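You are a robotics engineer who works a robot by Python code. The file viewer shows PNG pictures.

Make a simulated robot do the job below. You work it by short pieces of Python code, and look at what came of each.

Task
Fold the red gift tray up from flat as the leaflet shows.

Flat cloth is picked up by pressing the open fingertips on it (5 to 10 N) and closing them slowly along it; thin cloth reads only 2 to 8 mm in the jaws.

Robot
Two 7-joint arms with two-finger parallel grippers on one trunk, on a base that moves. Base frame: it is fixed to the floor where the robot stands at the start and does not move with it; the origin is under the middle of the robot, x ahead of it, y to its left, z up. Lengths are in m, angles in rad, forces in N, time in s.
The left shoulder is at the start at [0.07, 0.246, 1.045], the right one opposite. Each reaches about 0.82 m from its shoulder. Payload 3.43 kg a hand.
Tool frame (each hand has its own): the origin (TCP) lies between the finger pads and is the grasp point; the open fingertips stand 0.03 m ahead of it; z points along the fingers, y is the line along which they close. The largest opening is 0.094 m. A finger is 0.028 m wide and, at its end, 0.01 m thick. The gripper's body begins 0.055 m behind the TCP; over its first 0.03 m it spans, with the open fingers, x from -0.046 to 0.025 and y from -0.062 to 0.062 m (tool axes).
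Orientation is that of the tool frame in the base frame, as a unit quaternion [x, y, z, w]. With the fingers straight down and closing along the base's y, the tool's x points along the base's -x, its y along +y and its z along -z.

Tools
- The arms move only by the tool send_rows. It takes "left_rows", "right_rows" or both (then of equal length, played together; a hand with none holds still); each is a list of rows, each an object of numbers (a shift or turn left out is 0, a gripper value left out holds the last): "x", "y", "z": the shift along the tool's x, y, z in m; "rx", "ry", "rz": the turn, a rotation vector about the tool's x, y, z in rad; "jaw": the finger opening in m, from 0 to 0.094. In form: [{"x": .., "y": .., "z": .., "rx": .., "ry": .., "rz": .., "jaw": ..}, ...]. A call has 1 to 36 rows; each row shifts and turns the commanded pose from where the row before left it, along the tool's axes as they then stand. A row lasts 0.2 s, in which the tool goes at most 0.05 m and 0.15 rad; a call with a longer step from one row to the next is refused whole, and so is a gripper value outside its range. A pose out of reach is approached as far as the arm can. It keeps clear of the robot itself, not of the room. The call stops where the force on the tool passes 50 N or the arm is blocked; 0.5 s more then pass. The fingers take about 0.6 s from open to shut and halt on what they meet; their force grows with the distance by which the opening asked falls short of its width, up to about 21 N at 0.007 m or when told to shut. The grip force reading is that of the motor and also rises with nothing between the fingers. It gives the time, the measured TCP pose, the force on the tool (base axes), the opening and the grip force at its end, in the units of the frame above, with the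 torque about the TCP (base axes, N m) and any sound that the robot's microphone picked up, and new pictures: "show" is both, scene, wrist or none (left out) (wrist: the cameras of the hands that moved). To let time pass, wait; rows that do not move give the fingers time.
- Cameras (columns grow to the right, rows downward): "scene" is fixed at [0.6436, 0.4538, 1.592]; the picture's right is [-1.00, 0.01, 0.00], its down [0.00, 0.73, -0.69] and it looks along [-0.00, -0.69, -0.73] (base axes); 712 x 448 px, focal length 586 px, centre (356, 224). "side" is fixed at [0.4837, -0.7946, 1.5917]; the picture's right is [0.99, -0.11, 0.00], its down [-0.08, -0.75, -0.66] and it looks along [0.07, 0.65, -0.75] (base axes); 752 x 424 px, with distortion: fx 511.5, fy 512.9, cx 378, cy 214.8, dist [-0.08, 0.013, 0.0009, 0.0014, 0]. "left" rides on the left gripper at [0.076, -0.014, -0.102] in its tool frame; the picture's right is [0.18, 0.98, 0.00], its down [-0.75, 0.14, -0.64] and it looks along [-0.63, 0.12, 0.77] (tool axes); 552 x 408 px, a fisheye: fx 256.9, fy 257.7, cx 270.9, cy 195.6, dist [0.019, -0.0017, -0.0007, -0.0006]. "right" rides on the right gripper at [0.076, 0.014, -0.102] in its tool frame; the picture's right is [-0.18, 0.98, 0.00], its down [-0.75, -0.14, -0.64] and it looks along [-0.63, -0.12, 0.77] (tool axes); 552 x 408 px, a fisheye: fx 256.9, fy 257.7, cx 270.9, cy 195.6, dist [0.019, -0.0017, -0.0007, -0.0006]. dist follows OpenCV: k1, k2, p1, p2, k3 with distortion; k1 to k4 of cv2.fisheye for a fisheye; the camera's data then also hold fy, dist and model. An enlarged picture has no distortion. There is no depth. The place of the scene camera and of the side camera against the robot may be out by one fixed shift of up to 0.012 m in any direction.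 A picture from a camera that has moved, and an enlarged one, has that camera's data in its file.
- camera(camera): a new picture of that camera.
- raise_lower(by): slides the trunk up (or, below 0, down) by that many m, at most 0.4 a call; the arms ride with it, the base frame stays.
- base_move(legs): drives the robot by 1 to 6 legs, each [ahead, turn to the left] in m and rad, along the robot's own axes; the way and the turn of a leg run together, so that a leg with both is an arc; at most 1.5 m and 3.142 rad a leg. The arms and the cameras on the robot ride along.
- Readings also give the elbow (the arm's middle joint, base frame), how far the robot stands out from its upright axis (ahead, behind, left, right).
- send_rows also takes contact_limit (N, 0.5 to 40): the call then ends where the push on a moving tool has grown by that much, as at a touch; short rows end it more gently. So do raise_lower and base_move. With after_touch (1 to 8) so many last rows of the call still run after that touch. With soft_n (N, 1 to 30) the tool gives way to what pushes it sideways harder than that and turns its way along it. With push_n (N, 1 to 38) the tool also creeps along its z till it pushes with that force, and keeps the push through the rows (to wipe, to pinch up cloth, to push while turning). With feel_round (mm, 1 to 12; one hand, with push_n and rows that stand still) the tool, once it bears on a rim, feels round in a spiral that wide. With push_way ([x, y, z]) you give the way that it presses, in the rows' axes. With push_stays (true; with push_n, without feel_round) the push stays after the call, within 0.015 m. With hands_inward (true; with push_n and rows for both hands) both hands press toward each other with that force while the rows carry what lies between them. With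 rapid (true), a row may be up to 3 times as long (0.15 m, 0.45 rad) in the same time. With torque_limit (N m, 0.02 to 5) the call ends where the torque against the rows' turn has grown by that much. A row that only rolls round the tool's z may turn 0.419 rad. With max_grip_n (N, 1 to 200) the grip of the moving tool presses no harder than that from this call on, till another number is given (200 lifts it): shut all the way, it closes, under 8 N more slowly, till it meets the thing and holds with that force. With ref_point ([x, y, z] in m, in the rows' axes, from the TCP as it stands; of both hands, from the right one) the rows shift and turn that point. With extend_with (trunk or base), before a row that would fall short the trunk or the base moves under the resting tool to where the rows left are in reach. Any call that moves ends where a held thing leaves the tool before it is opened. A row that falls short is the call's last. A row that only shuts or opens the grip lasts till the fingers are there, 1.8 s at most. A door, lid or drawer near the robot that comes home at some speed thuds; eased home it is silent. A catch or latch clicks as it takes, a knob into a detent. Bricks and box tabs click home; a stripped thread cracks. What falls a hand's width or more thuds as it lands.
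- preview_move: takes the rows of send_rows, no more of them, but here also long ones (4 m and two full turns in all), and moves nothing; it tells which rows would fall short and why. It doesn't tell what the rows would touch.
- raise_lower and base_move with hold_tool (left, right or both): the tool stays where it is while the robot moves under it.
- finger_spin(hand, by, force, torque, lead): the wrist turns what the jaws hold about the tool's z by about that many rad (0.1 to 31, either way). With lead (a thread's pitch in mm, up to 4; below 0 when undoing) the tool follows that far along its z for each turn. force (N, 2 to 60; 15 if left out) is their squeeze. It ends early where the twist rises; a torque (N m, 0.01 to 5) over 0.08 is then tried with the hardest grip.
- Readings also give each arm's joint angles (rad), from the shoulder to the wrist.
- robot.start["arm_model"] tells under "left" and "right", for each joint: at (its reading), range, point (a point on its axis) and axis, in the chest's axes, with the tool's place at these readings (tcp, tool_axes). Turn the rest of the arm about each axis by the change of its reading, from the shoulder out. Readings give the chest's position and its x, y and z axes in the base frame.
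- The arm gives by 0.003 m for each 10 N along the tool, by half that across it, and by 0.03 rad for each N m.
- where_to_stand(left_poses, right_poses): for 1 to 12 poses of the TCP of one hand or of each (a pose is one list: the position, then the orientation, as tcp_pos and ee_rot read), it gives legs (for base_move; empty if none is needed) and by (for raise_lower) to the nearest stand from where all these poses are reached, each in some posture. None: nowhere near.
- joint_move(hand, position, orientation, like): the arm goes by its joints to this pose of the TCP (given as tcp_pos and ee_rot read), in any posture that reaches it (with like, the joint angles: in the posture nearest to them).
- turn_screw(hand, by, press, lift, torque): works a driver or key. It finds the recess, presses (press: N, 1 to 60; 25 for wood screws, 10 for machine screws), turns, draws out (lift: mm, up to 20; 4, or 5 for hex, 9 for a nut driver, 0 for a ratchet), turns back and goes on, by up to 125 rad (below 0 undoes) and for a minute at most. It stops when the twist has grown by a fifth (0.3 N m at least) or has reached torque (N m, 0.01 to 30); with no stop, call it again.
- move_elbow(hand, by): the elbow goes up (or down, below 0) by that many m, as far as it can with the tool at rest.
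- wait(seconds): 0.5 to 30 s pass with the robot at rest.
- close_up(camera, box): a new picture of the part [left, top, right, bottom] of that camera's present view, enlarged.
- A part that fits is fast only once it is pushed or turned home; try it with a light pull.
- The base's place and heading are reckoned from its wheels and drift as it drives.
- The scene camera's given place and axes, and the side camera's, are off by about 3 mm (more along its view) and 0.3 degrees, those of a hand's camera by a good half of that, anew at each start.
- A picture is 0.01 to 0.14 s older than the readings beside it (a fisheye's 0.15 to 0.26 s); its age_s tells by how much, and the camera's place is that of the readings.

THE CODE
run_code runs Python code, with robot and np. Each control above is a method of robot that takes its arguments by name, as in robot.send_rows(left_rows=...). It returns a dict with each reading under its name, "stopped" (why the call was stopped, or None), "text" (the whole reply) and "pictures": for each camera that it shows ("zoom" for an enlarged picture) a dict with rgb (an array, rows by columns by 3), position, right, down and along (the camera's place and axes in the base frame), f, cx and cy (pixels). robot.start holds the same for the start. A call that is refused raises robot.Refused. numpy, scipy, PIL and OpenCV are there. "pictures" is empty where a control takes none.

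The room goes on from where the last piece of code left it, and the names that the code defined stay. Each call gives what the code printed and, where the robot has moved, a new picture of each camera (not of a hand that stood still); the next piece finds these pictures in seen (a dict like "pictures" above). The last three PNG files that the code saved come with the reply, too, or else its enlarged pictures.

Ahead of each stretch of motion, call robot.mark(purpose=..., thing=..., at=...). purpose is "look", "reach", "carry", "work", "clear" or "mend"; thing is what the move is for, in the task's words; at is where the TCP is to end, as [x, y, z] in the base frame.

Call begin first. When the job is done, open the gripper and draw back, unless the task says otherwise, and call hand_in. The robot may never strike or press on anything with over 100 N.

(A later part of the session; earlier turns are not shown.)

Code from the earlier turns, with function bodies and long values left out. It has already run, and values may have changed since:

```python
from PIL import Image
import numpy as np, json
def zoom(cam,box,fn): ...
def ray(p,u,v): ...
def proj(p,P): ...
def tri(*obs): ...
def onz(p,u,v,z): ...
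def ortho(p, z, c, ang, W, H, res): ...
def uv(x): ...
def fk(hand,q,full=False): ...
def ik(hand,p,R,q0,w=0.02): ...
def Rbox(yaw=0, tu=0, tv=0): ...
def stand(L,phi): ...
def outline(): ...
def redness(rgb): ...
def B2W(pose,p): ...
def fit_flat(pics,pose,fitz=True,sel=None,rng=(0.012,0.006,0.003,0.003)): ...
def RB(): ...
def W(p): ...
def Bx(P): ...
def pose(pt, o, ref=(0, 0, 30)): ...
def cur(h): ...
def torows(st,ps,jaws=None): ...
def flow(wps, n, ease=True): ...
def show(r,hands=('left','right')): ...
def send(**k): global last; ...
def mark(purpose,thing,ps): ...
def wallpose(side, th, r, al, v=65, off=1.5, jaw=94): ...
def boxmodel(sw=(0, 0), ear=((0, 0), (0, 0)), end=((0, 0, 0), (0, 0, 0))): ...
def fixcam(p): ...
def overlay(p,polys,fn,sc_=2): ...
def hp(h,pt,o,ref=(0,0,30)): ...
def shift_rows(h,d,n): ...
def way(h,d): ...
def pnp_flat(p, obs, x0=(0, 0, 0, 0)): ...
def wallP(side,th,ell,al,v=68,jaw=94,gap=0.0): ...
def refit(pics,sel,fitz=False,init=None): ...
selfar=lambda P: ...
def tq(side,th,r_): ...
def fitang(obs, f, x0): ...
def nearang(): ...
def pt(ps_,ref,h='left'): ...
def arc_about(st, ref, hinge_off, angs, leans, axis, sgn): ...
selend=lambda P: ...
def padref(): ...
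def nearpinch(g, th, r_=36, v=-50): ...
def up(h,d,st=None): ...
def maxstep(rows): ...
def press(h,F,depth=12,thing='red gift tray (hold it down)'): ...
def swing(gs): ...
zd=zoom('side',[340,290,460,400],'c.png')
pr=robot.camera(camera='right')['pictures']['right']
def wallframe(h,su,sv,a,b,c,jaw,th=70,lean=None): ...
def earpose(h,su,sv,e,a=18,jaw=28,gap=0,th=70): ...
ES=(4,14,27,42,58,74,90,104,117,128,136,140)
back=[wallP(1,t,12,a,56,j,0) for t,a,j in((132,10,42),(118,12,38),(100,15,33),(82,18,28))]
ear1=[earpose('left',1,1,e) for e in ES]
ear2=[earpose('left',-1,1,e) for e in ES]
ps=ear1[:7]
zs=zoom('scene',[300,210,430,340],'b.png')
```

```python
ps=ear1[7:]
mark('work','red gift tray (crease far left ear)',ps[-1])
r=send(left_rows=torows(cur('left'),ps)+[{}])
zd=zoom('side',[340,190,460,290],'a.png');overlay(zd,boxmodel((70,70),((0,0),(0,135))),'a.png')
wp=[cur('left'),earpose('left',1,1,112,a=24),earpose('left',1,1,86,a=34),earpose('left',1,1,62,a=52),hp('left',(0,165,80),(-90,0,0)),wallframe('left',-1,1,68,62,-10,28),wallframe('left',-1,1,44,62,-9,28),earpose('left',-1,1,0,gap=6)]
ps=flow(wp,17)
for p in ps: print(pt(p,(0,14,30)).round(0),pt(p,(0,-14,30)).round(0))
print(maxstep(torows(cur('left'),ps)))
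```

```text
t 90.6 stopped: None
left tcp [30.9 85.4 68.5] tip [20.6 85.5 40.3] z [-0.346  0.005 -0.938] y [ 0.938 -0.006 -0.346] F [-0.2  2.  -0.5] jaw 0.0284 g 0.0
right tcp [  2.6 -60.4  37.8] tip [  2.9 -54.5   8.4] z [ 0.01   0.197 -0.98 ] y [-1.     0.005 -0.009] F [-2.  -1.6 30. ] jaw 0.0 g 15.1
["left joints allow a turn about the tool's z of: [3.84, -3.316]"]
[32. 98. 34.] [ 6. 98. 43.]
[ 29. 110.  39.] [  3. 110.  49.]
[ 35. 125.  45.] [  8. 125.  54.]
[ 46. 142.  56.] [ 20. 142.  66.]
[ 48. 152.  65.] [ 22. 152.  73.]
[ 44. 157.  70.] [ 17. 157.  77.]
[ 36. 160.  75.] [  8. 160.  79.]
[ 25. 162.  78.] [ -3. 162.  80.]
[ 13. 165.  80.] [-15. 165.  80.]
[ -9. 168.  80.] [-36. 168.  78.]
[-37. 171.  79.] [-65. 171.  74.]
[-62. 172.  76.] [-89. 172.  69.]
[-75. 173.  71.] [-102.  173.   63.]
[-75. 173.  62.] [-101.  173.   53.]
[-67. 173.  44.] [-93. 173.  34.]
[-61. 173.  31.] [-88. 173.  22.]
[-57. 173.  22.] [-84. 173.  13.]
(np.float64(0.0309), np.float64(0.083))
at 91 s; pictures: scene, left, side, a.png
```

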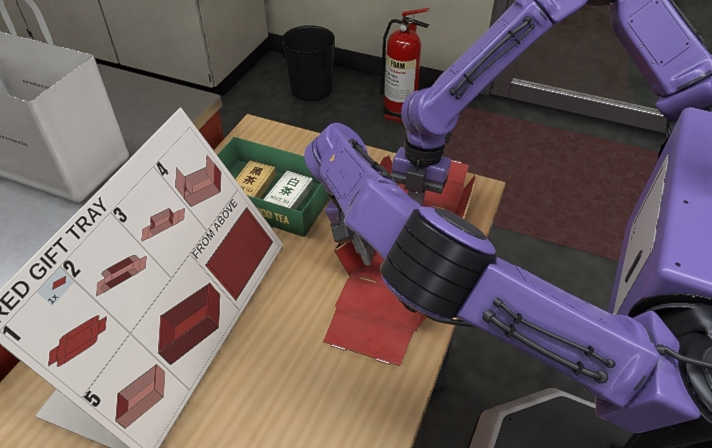

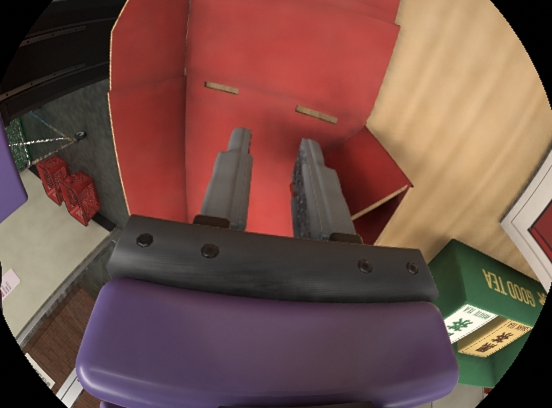

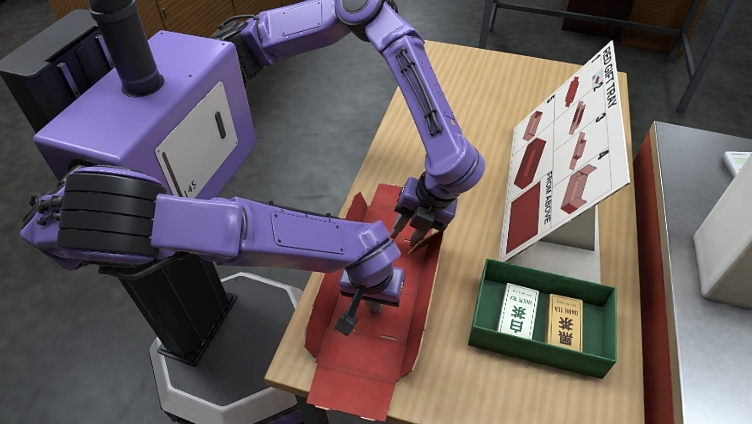

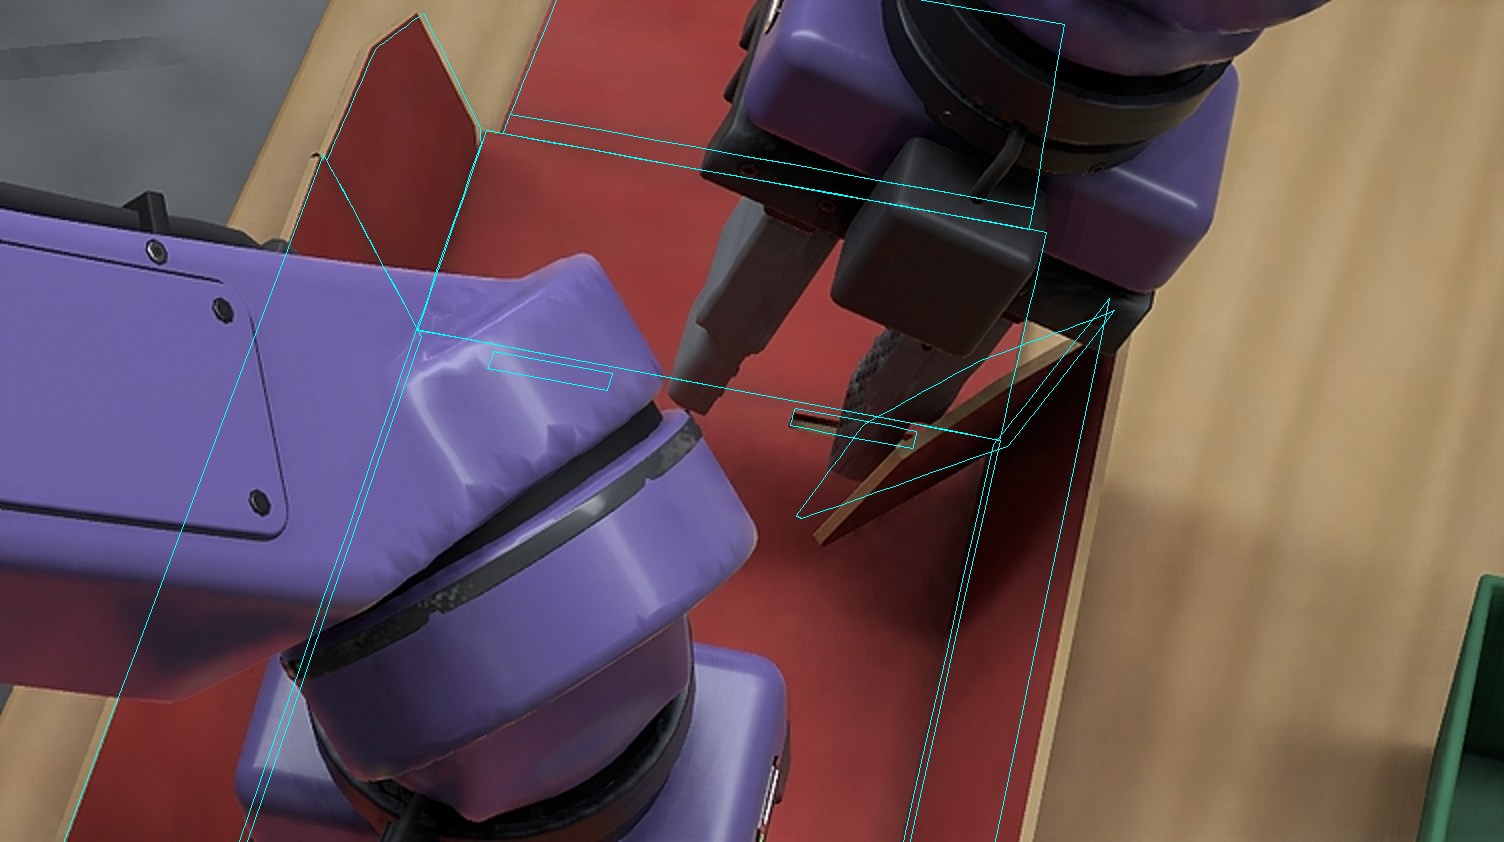

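```python
mark('reach','red gift tray (near left ear)',ps[-1])
r=send(left_rows=torows(cur('left'),ps))
zd=zoom('side',[340,190,460,290],'a.png');overlay(zd,boxmodel((70,69),((0,0),(0,75))),'a.png')
zs=zoom('scene',[320,220,450,340],'b.png');overlay(zs,boxmodel((70,69),((0,0),(0,75))),'b.png')
```

```text
t 94.5 stopped: None
left tcp [-81.1 164.3  51.9] tip [-70.7 164.3  23.8] z [ 0.347 -0.001 -0.938] y [0.938 0.005 0.347] F [-0.1  0.7  0.5] jaw 0.0284 g 0.0
right tcp [  2.7 -60.3  37.8] tip [  3.  -54.4   8.4] z [ 0.01   0.197 -0.98 ] y [-1.     0.005 -0.009] F [-2.1 -1.7 29.9] jaw 0.0 g 15.0
["left joints allow a turn about the tool's z of: [3.491, -3.491]"]
at 95 s; pictures: scene, left, side, a.png, b.png
```

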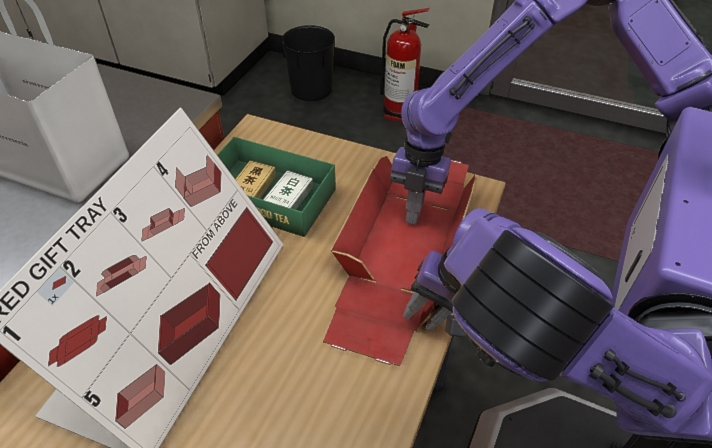

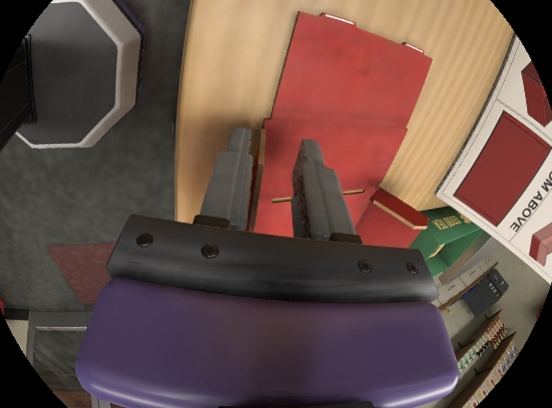

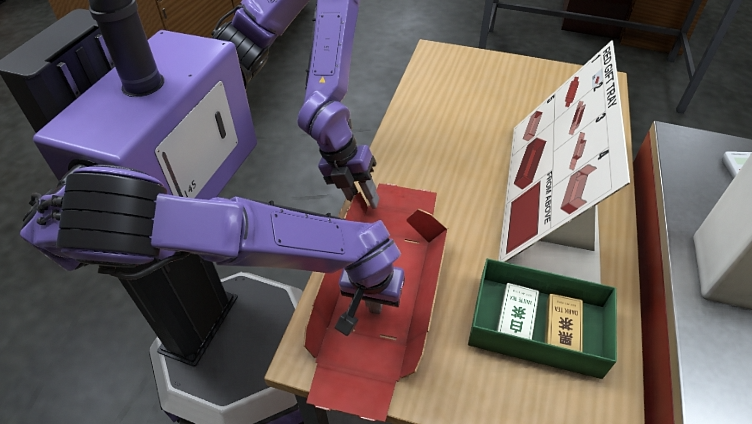

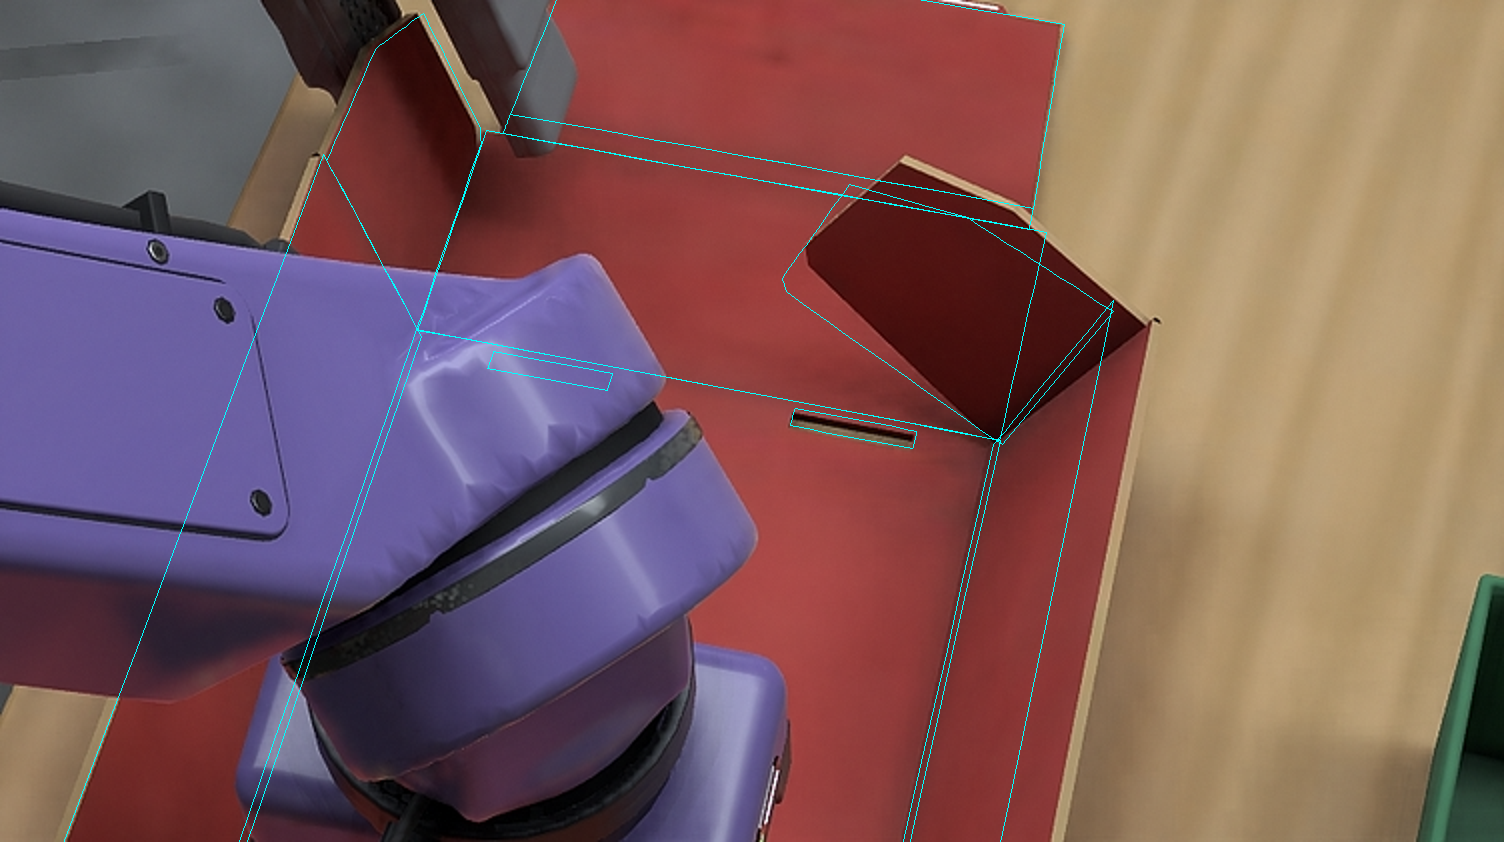

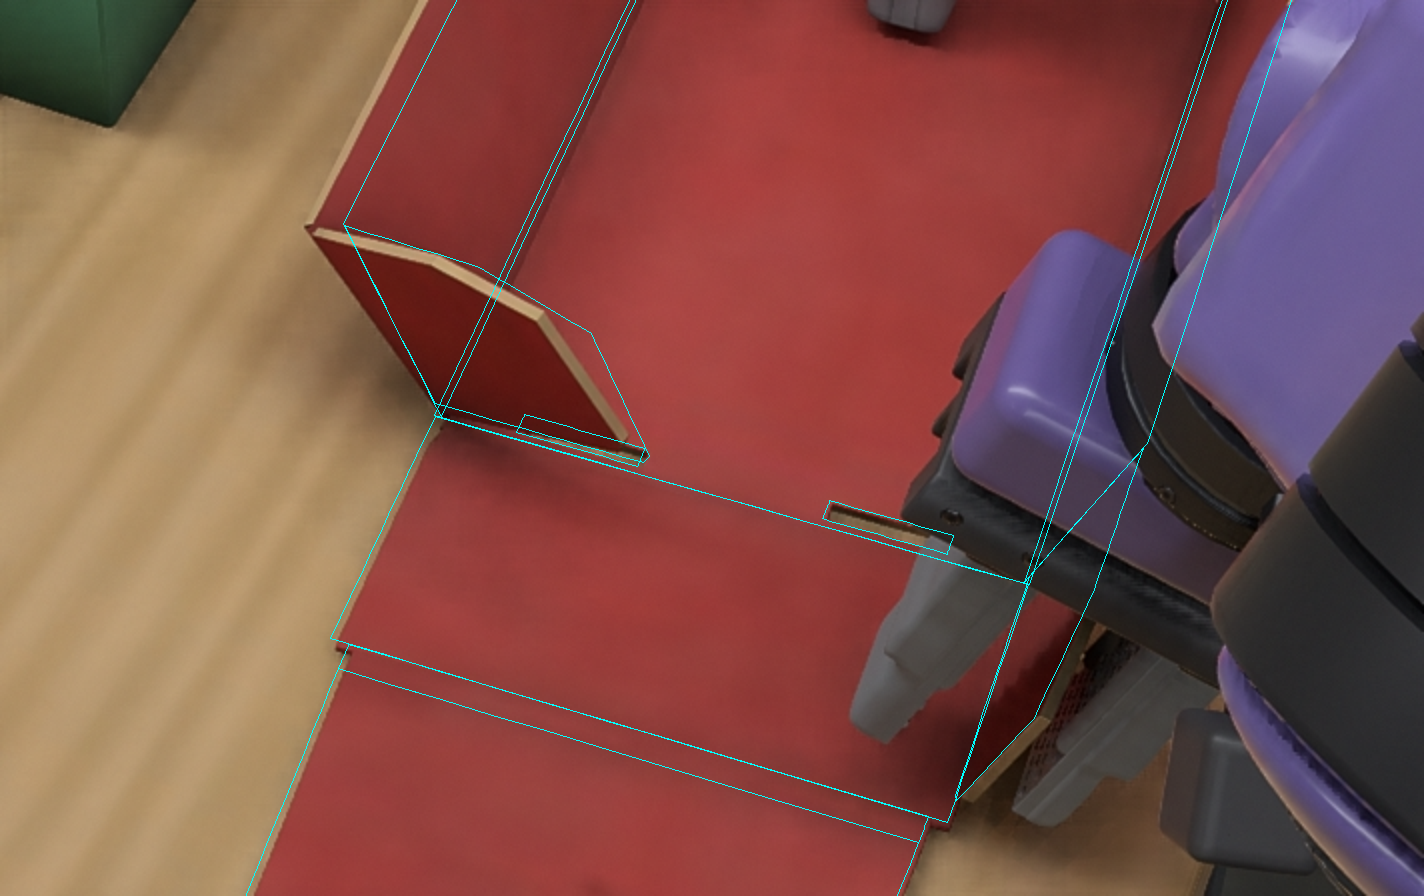

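```python
def boxmodel(sw=(0,0),ear=((0,0),(0,0)),end=((0,0,0),(0,0,0)),off=1.5):
    polys={'base':np.array([[-70.5,-113.6,0],[70.5,-113.6,0],[70.5,113.6,0],[-70.5,113.6,0.]])}
    for i,su in enumerate((-1,1)):
        t=np.radians(sw[i]);d=np.array([su*np.cos(t),0,np.sin(t)]);nn=np.array([-su*np.sin(t),0,np.cos(t)]);o=np.array([su*70.5,0,-1.5]);ev=np.array([0,1.,0])
        polys['sw%d'%i]=np.array([o+d*a+ev*b+nn*off for a,b in((0,-112),(65.3,-112),(65.3,112),(0,112))])
        for j,sv in enumerate((-1,1)):
            e=np.radians(ear[i][j]);de=sv*ev*np.cos(e)+nn*np.sin(e);ne=-sv*ev*np.sin(e)+nn*np.cos(e)
            polys['ear%d%d'%(i,j)]=np.array([o+sv*110.6*ev+d*a+de*b+ne*off for a,b in((4,0),(63,0),(60.5,40.5),(47,66.5),(7,66.5),(4,63.5))])
    for j,sv in enumerate((-1,1)):
        o=np.array([0,sv*113.6,-1.5]);eu=np.array([1.,0,0]);t=0
        for nm,L,w0,w1,a in zip(('out','rim','in'),(66.2,6.8,64.4),(71.3,67,66.8),(71.3,66.8,64),end[j]):
            t+=np.radians(a);d=np.array([0,sv*np.cos(t),np.sin(t)]);nn=np.array([0,-sv*np.sin(t),np.cos(t)])
            polys[nm+str(j)]=np.array([o-w0*eu,o+w0*eu,o+w1*eu+L*d,o-w1*eu+L*d])+nn*off;o=o+L*d
        for su in(-1,1): polys['slot%d%d'%(j,su)]=np.array([[su*22.3,sv*105.5,0],[su*51.8,sv*105.5,0],[su*51.8,sv*111,0],[su*22.3,sv*111,0]])
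    return polys
print(fitang([(zd,'sw1',2,(1152,322)),(zd,'ear11',2,(1016,213)),(zd,'ear11',3,(901,163)),(zs,'sw1',2,(314,223)),(zs,'ear11',2,(438,257)),(zs,'ear11',3,(545,311))],lambda x:boxmodel((70,x[0]),((0,0),(0,x[1]))),[60,70]))
print(fitang([(zd,'sw0',2,(321,155)),(zd,'ear01',3,(419,15))],lambda x:boxmodel((x[0],60)),[60]))
```

```text
(array([60. , 71.1]), array([-1., -6., -4., -0., -4., -1., -7., -0., -3., -4., -2.,  1.]))
(array([68.4]), array([-2., -3.,  2., -4.]))
at 95 s; pictures: none, as the robot has not moved
```

```python
ES=(4,14,27,42,58,74,90,104,117,128,135,138)
ps=[earpose('left',-1,1,e,a=16,th=69) for e in ES]
mark('work','red gift tray (fold near left ear in)',ps[-1])
r=send(left_rows=torows(cur('left'),ps)+[{}])
pl=robot.camera(camera='left')['pictures']['left'];Image.fromarray(pl['rgb']).save('c.png')
back=[earpose('left',-1,1,e,a=15,th=69) for e in (130,114,95,76,60)]
ps=back+flow([back[-1],hp('left',(-32,158,55),(-90,-14,3)),hp('left',(-14,140,88),(-90,-7,7)),hp('left',(0,80,80),(-90,0,11)),hp('left',(0,58,45),(-90,0,12)),hp('left',(0,55,11),(-90,0,12))],12)
for p in ps: print(pt(p,(0,0,30)).round(0))
print(maxstep(torows(cur('left'),ps)),robot.preview_move(left_rows=torows(cur('left'),ps))['text'])
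```

```text
t 97.5 stopped: None
left tcp [-32.9  86.6  68.7] tip [-22.1  86.5  40.7] z [ 0.358 -0.002 -0.934] y [0.934 0.003 0.358] F [0.6 0.5 0.8] jaw 0.0286 g 0.0
right tcp [  2.7 -60.3  37.8] tip [  3.  -54.4   8.4] z [ 0.011  0.199 -0.98 ] y [-1.     0.007 -0.01 ] F [-2.2 -1.8 30.3] jaw 0.0 g 15.4
["left joints allow a turn about the tool's z of: [3.665, -3.316]"]
[-16.  95.  35.]
[-13. 108.  37.]
[-16. 123.  35.]
[-20. 138.  34.]
[-25. 150.  32.]
[-27. 154.  36.]
[-30. 157.  44.]
[-32. 158.  54.]
[-26. 154.  72.]
[-14. 141.  88.]
[ -9. 119.  87.]
[-2. 92. 83.]
[ 1. 73. 75.]
[ 0. 61. 54.]
[-0. 57. 36.]
[ 0. 55. 21.]
[ 0. 55. 11.]
(np.float64(0.0284), np.float64(0.072)) every row is in reach
at 98 s; pictures: scene, left, side, c.png
```

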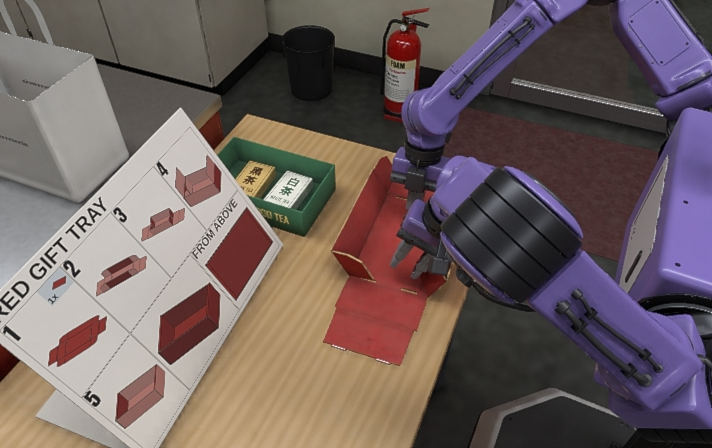

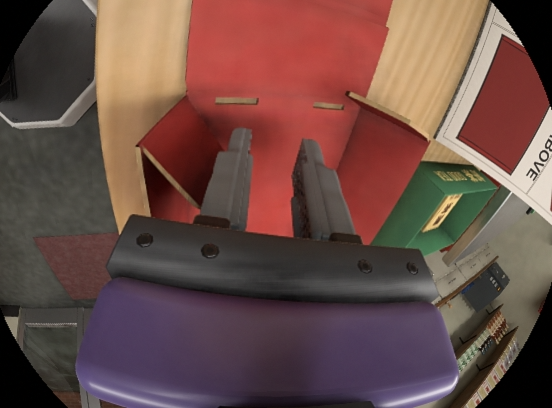

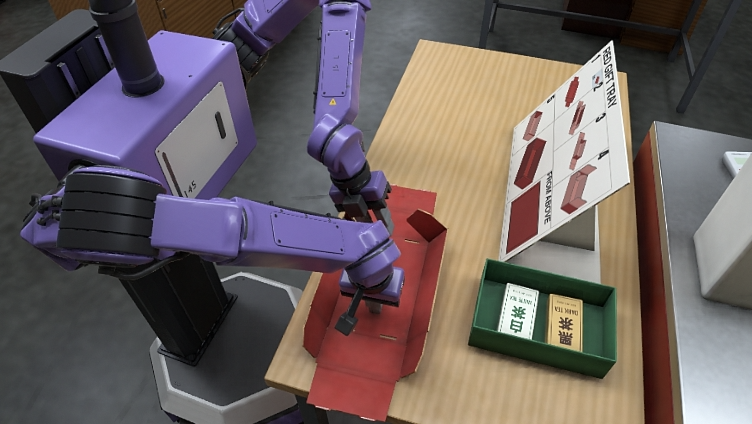

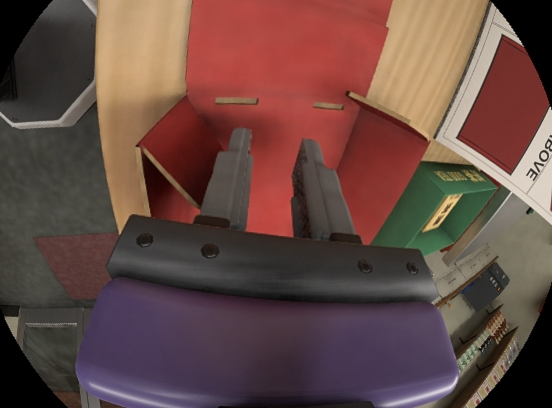

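```python
def cmd(h,F=30): return up(h,(0,0,-0.35*F))
Lp=ps
Rw=[cmd('right'),up('right',(0,0,8)),hp('right',(12,-75,55),(90,4,-9)),hp('right',(55,-140,80),(90,14,-3)),wallframe('right',1,-1,70,62,-13,28,62,25),wallframe('right',1,-1,45,62,-12,28,62,25),wallframe('right',1,-1,17,62,-9,28,62,25)]
Rp=flow(Rw,len(Lp))
for p in Rp: print(pt(p,(0,14,30),'right').round(0),pt(p,(0,-14,30),'right').round(0))
rr=torows(cmd('right'),Rp,[0,0,0,0.01,0.02]+[0.028]*12);lr=torows(cur('left'),Lp,[0.028]*8+[0.015]+[0]*8)
e1=[earpose('right',1,-1,e,a=16,th=66) for e in ES]
pv=robot.preview_move(left_rows=lr+[{}]*12,right_rows=torows(cmd('right'),Rp+e1));print(pv['text'],maxstep(rr))
```

```text
[-12. -56.  -1.] [ 16. -56.  -1.]
[-12. -56.  10.] [ 16. -56.  10.]
[-12. -58.  23.] [ 16. -58.  23.]
[ -8. -64.  40.] [ 19. -64.  39.]
[ -3. -73.  54.] [ 25. -73.  52.]
[  4. -85.  63.] [ 31. -84.  61.]
[  13. -101.   72.] [  41. -101.   68.]
[  26. -120.   79.] [  53. -119.   74.]
[  38. -137.   83.] [  66. -136.   77.]
[  54. -151.   83.] [  81. -150.   75.]
[  73. -163.   78.] [ 100. -163.   68.]
[  87. -171.   71.] [ 113. -171.   60.]
[  88. -173.   62.] [ 113. -173.   50.]
[  79. -173.   47.] [ 104. -173.   35.]
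[  71. -173.   36.] [  97. -173.   24.]
[  65. -173.   27.] [  91. -173.   15.]
[  61. -173.   21.] [  86. -173.    9.]
every row is in reach (np.float64(0.025), np.float64(0.06))
at 98 s; pictures: scene, side
```

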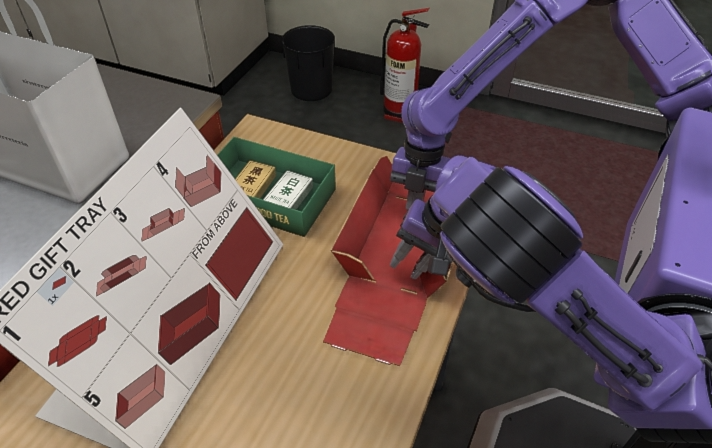

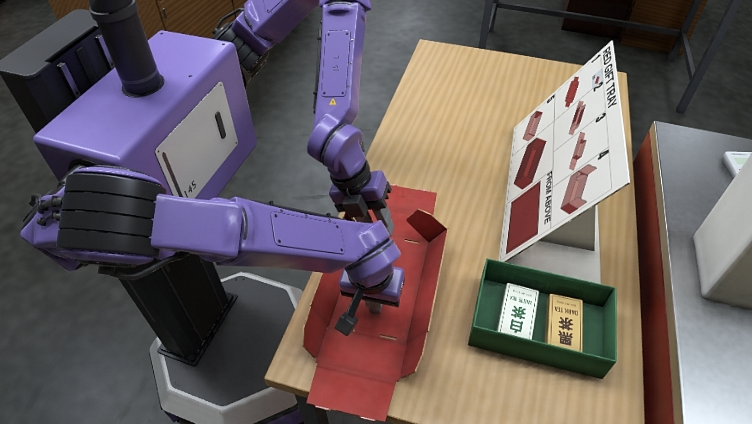

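```python
mark('clear','red gift tray (near left ear)',back[-1])
r=send(left_rows=torows(cur('left'),back))
n=15
Lp=flow([cur('left'),hp('left',(-32,158,55),(-90,-14,3)),hp('left',(-14,140,88),(-90,-7,7)),hp('left',(0,80,80),(-90,0,11)),hp('left',(0,58,45),(-90,0,12)),hp('left',(0,55,12),(-90,0,12))],n)
Rp=flow(Rw,n)
rr=torows(cmd('right'),Rp,[0,0,0,0.01,0.02]+[0.028]*10);lr=torows(cur('left'),Lp,[0.028]*3+[0.015]+[0]*11)
mark('reach','red gift tray (far right ear)',Rp[-1])
r=send(left_rows=lr,right_rows=rr)
print(pt(cur('right'),(0,-14,30),'right'),pt(cur('left'),(0,0,30)))
press('left',25,16,'red gift tray (hold the base down)')
zd=zoom('side',[290,280,460,424],'a.png');overlay(zd,boxmodel((66,60),((0,70),(0,71))),'a.png')
zs=zoom('scene',[320,220,460,340],'b.png');overlay(zs,boxmodel((66,60),((0,70),(0,71))),'b.png')
```

```text
t 99.2 stopped: None
left tcp [-38.5 145.5  65.8] tip [-27.8 145.5  37.8] z [ 0.357  0.001 -0.934] y [ 0.934 -0.007  0.357] F [ 0.4 -0.2 -0.5] jaw 0.0286 g 0.1
right tcp [  2.7 -60.3  37.8] tip [  3.  -54.5   8.4] z [ 0.011  0.196 -0.98 ] y [-1.     0.005 -0.01 ] F [-2.2 -2.  30.4] jaw 0.0 g 15.9
["left joints allow a turn about the tool's z of: [3.491, -3.84]"]
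t 103.4 stopped: None
left tcp [-1.8 60.1 48.4] tip [-1.7 53.8 19.1] z [ 0.    -0.209 -0.978] y [ 1.     0.004 -0.001] F [0.2 0.7 0.6] jaw 0.0003 g 17.0
right tcp [  87.  -171.7   43.1] tip [  74.1 -171.6   16. ] z [-0.431  0.005 -0.902] y [-0.902 -0.007  0.431] F [ 0.2  0.5 -0.2] jaw 0.0284 g 0.1
["left joints allow a turn about the tool's z of: [3.316, -3.84]", "right joints allow a turn about the tool's z of: [4.014, -3.142]"]
[  85.1969 -173.4857    3.9964] [-0.245  57.8278 12.76  ]
t 104.9 stopped: stopped in row 4 (left hand): the force on the tool changed by as much as was asked; the commanded pose now lies on the row's line, as far along as the tool got
left tcp [-1.3 58.  38.4] tip [-1.3 51.8  9. ] z [-0.    -0.206 -0.979] y [ 1.     0.004 -0.001] F [ 0.6 -1.1  1. ] jaw 0.0003 g 16.7
right tcp [  87.  -171.6   42.9] tip [  74.  -171.5   15.8] z [-0.431  0.005 -0.902] y [-0.902 -0.007  0.431] F [ 0.2  0.7 -0.8] jaw 0.0284 g 0.0
["left joints allow a turn about the tool's z of: [3.316, -3.84]", "stopped in row 4 (left hand): the force on the tool changed by as much as was asked; the commanded pose now lies on the row's line, as far along as the tool got"]
t 106.3 stopped: None
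left tcp [-1.5 58.  38. ] tip [-1.3 51.9  8.6] z [ 0.007 -0.206 -0.979] y [1.    0.002 0.006] F [ 0.3  1.6 24.4] jaw 0.0003 g 16.6
right tcp [  84.8 -172.4   44.2] tip [  72.  -172.3   17.1] z [-0.427  0.004 -0.904] y [-0.904 -0.007  0.427] F [-0.1  0.1  0.1] jaw 0.0284 g 0.1
["left joints allow a turn about the tool's z of: [3.316, -3.84]"]
at 106 s; pictures: scene, right, left, side, a.png, b.png
```

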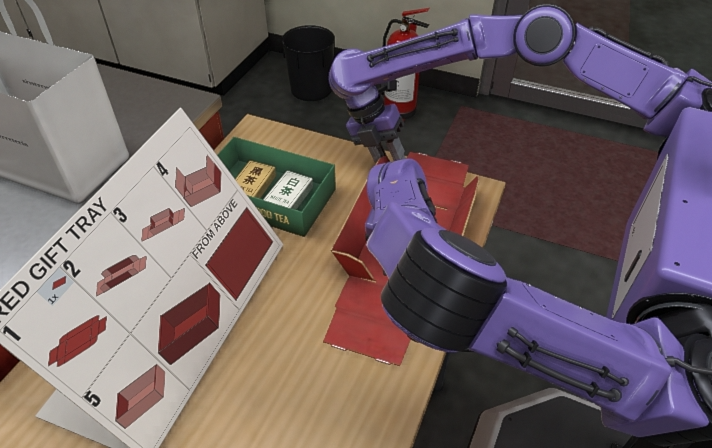

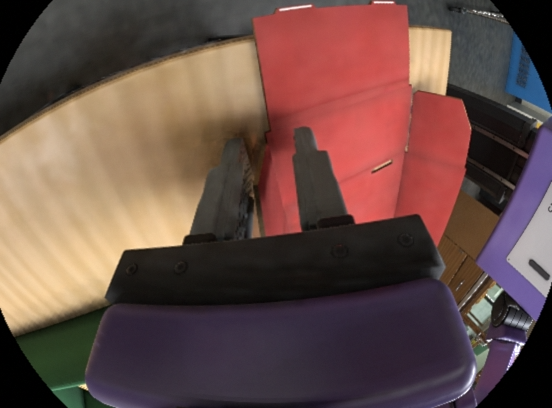

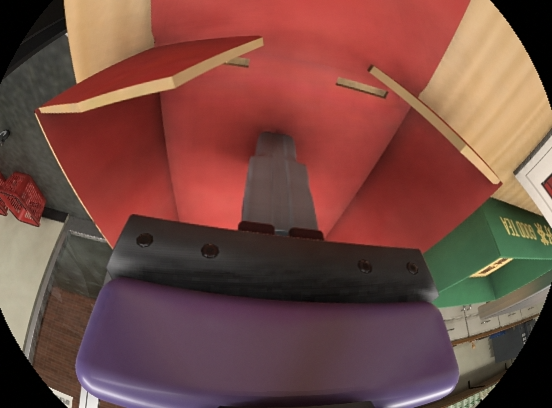

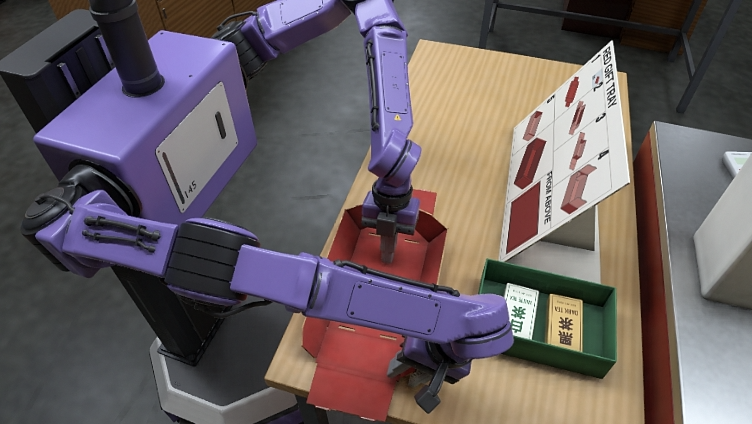

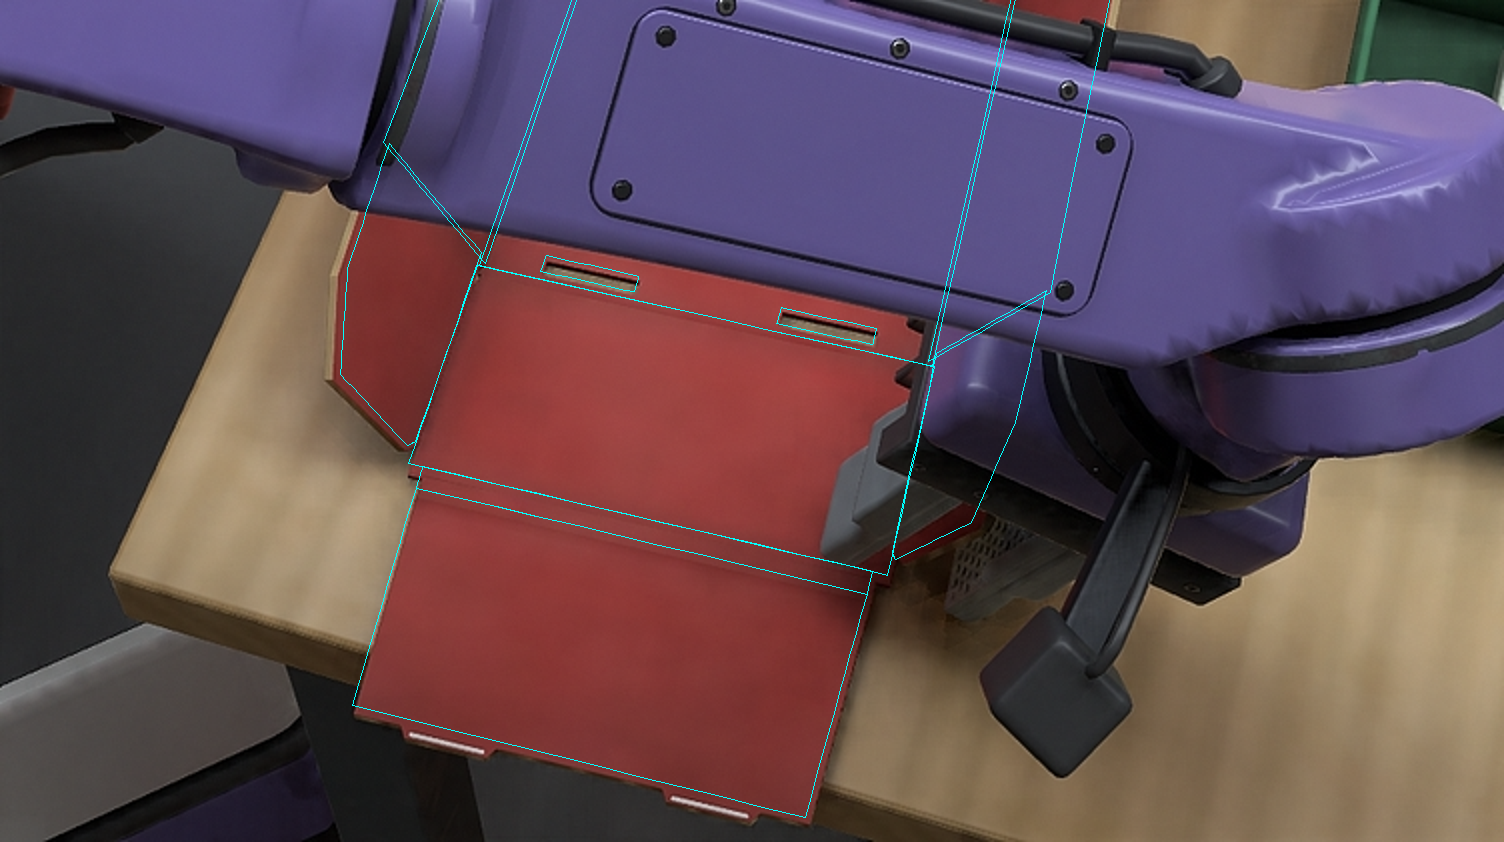

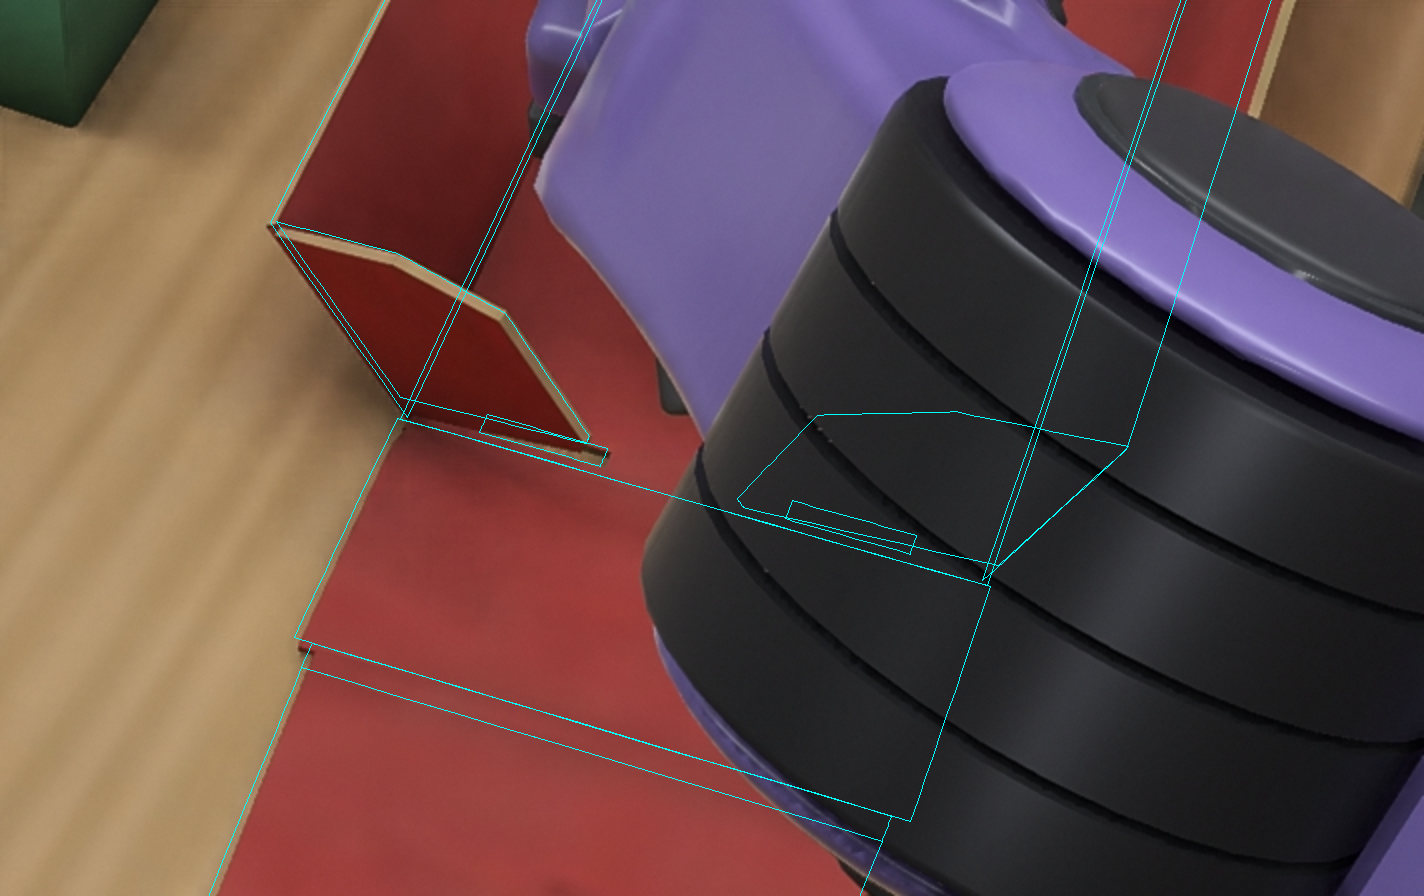

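```python
def earpose(h,su,sv,e,a=16,jaw=28,gap=0,th=70,lean=None):
    E=np.radians(e);n=np.array([np.sin(E),-np.cos(E)])*(1.5+gap)
    if e<=90: b0,c0=48*np.array([np.cos(E),np.sin(E)])+n
    else:
        r2=np.interp(e,[90,110,125],[36,43,48]);b0,c0=r2*np.array([np.cos(E),np.sin(E)])+n;c0+=12
    return wallframe(h,su,sv,a,b0+14,c0,jaw,th,lean)
def earseq(h,su,sv,l0=25):
    f=[earpose(h,su,sv,e,th=np.interp(e,[0,30,60],[66,75,79]),lean=np.interp(e,[0,45,100],[l0,18,9])) for e in ES]
    b=[earpose(h,su,sv,e,th=t,lean=9,a=15) for e,t in ((130,79),(114,79),(95,77),(76,73),(60,70))]
    return f,b
f,b=earseq('right',1,-1)
print(robot.preview_move(right_rows=torows(cur('right'),f+b))['text'])
mark('work','red gift tray (fold far right ear in)',f[-1])
r=send(right_rows=torows(cur('right'),f)+[{}])
pr=robot.camera(camera='right')['pictures']['right'];overlay(pr,boxmodel((63,79),((0,70),(140,71))),'c.png')
zs=zoom('scene',[330,120,510,290],'b.png');overlay(zs,boxmodel((63,79),((0,70),(140,71))),'b.png')
```

```text
every row is in reach
t 109.9 stopped: None
left tcp [-1.5 57.9 38. ] tip [-1.3 51.8  8.6] z [ 0.007 -0.206 -0.979] y [1.    0.002 0.006] F [ 0.1  1.7 23.9] jaw 0.0003 g 16.8
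right tcp [ 24.6 -86.5  60.5] tip [ 19.9 -86.5  30.9] z [-0.159 -0.001 -0.987] y [-0.987  0.004  0.159] F [-0.7  0.7  0.6] jaw 0.0281 g 0.0
["right joints allow a turn about the tool's z of: [2.269, -3.491]"]
at 110 s; pictures: scene, right, side, c.png, b.png
```

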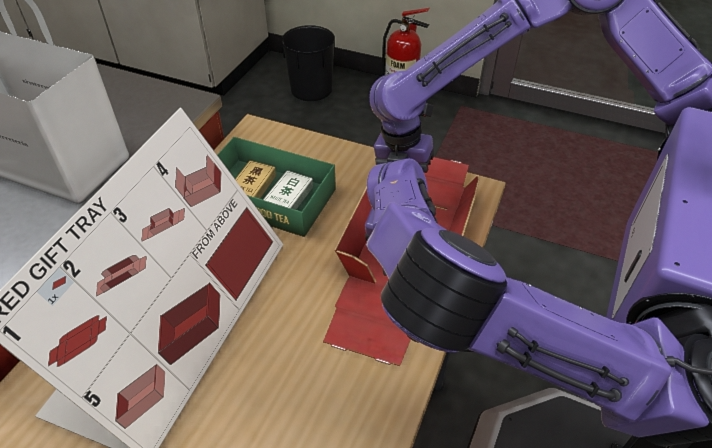

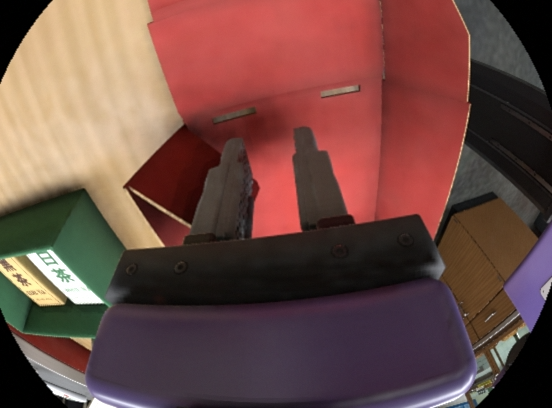

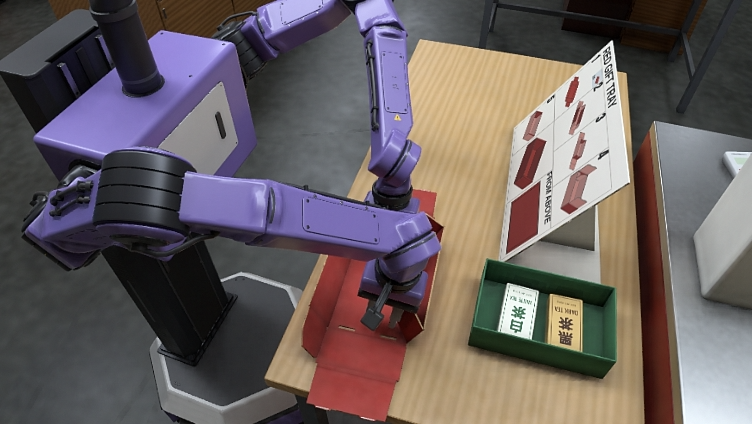

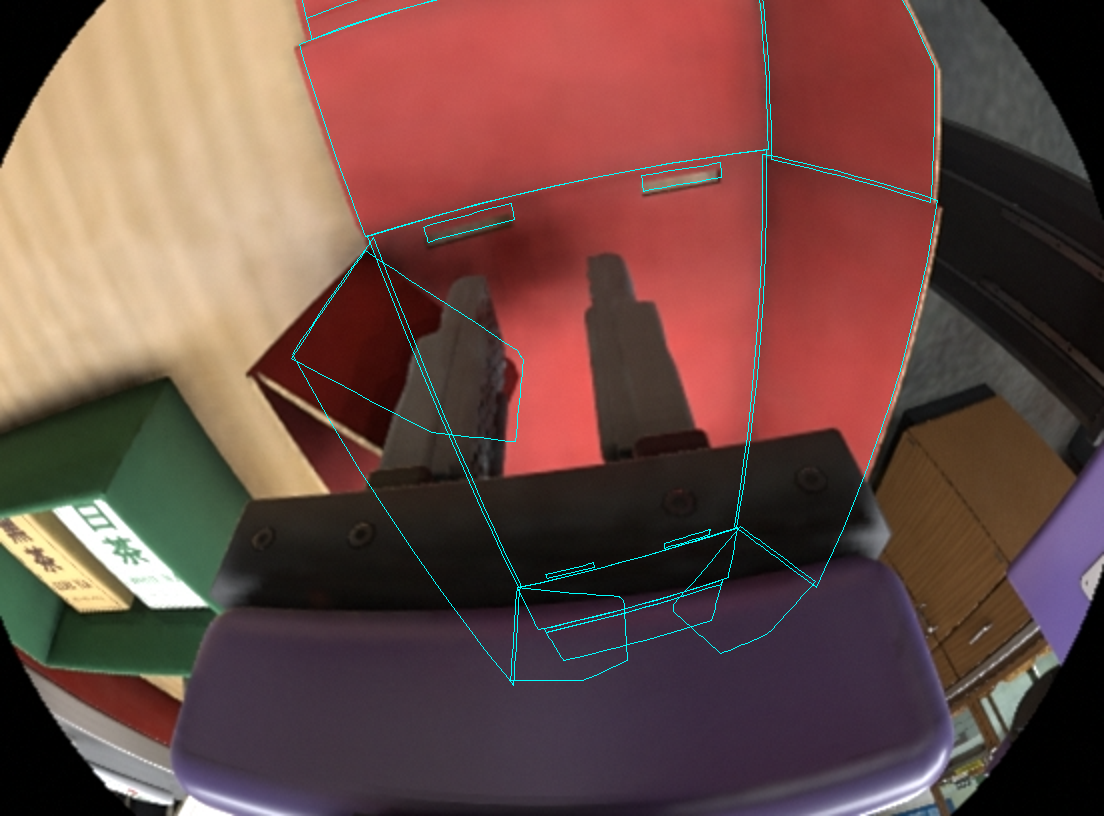

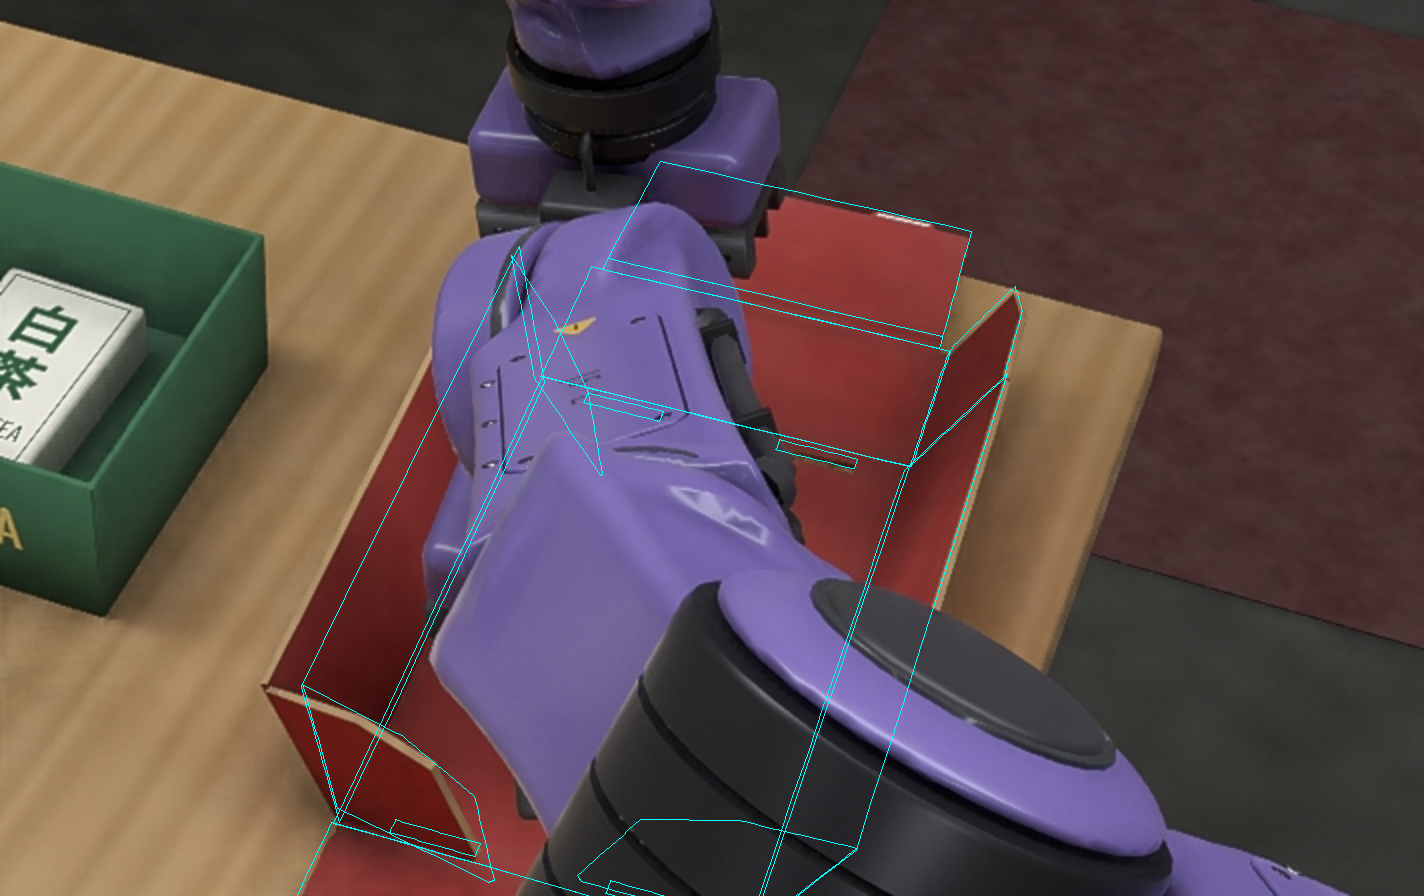

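```python
wp=[b[-1],hp('right',(30,-160,56),(90,5,0)),hp('right',(-10,-170,80),(90,-6,0)),wallframe('right',-1,-1,70,62,-12,28,63,24),wallframe('right',-1,-1,45,62,-11,28,63,25),wallframe('right',-1,-1,18,62,-8,28,63,25)]
ps=b+flow(wp,13)
for p in ps[4:]: print(pt(p,(0,14,30),'right').round(0),pt(p,(0,-14,30),'right').round(0))
f2,b2=earseq('right',-1,-1)
pv=robot.preview_move(right_rows=torows(cur('right'),ps+f2+b2));print(pv['text'],maxstep(torows(cur('right'),ps+f2+b2)))
if 'every row' in pv['text']:
    mark('reach','red gift tray (near right ear)',ps[-1])
    r=send(right_rows=torows(cur('right'),ps))
    pr=robot.camera(camera='right')['pictures']['right'];overlay(pr,boxmodel((63,62),((0,70),(70,71))),'c.png')
```

```text
[  10. -150.   31.] [  37. -150.   27.]
[  12. -154.   41.] [  40. -154.   37.]
[  15. -159.   54.] [  43. -159.   51.]
[  14. -161.   64.] [  42. -161.   62.]
[   1. -164.   73.] [  29. -164.   73.]
[ -19. -169.   78.] [   9. -169.   81.]
[ -41. -172.   77.] [ -13. -172.   82.]
[ -70. -173.   73.] [ -42. -173.   80.]
[ -96. -173.   67.] [ -70. -173.   76.]
[-112. -173.   60.] [ -86. -173.   70.]
[-110. -173.   49.] [ -84. -173.   60.]
[ -99. -173.   31.] [ -74. -173.   43.]
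[ -91. -173.   19.] [ -66. -173.   31.]
[ -86. -173.   11.] [ -60. -173.   23.]
right hand would fall short: row 14, 15 (row 14: joint 1, 4 at its end (1 is at the shoulder); short by 0.005 m and 0.017 rad; another posture of the arm reaches the last pose; with extend_with the robot looks for a place from which the rows are in reach) (np.float64(0.0316), np.float64(0.076))
at 110 s; pictures: scene, side
```

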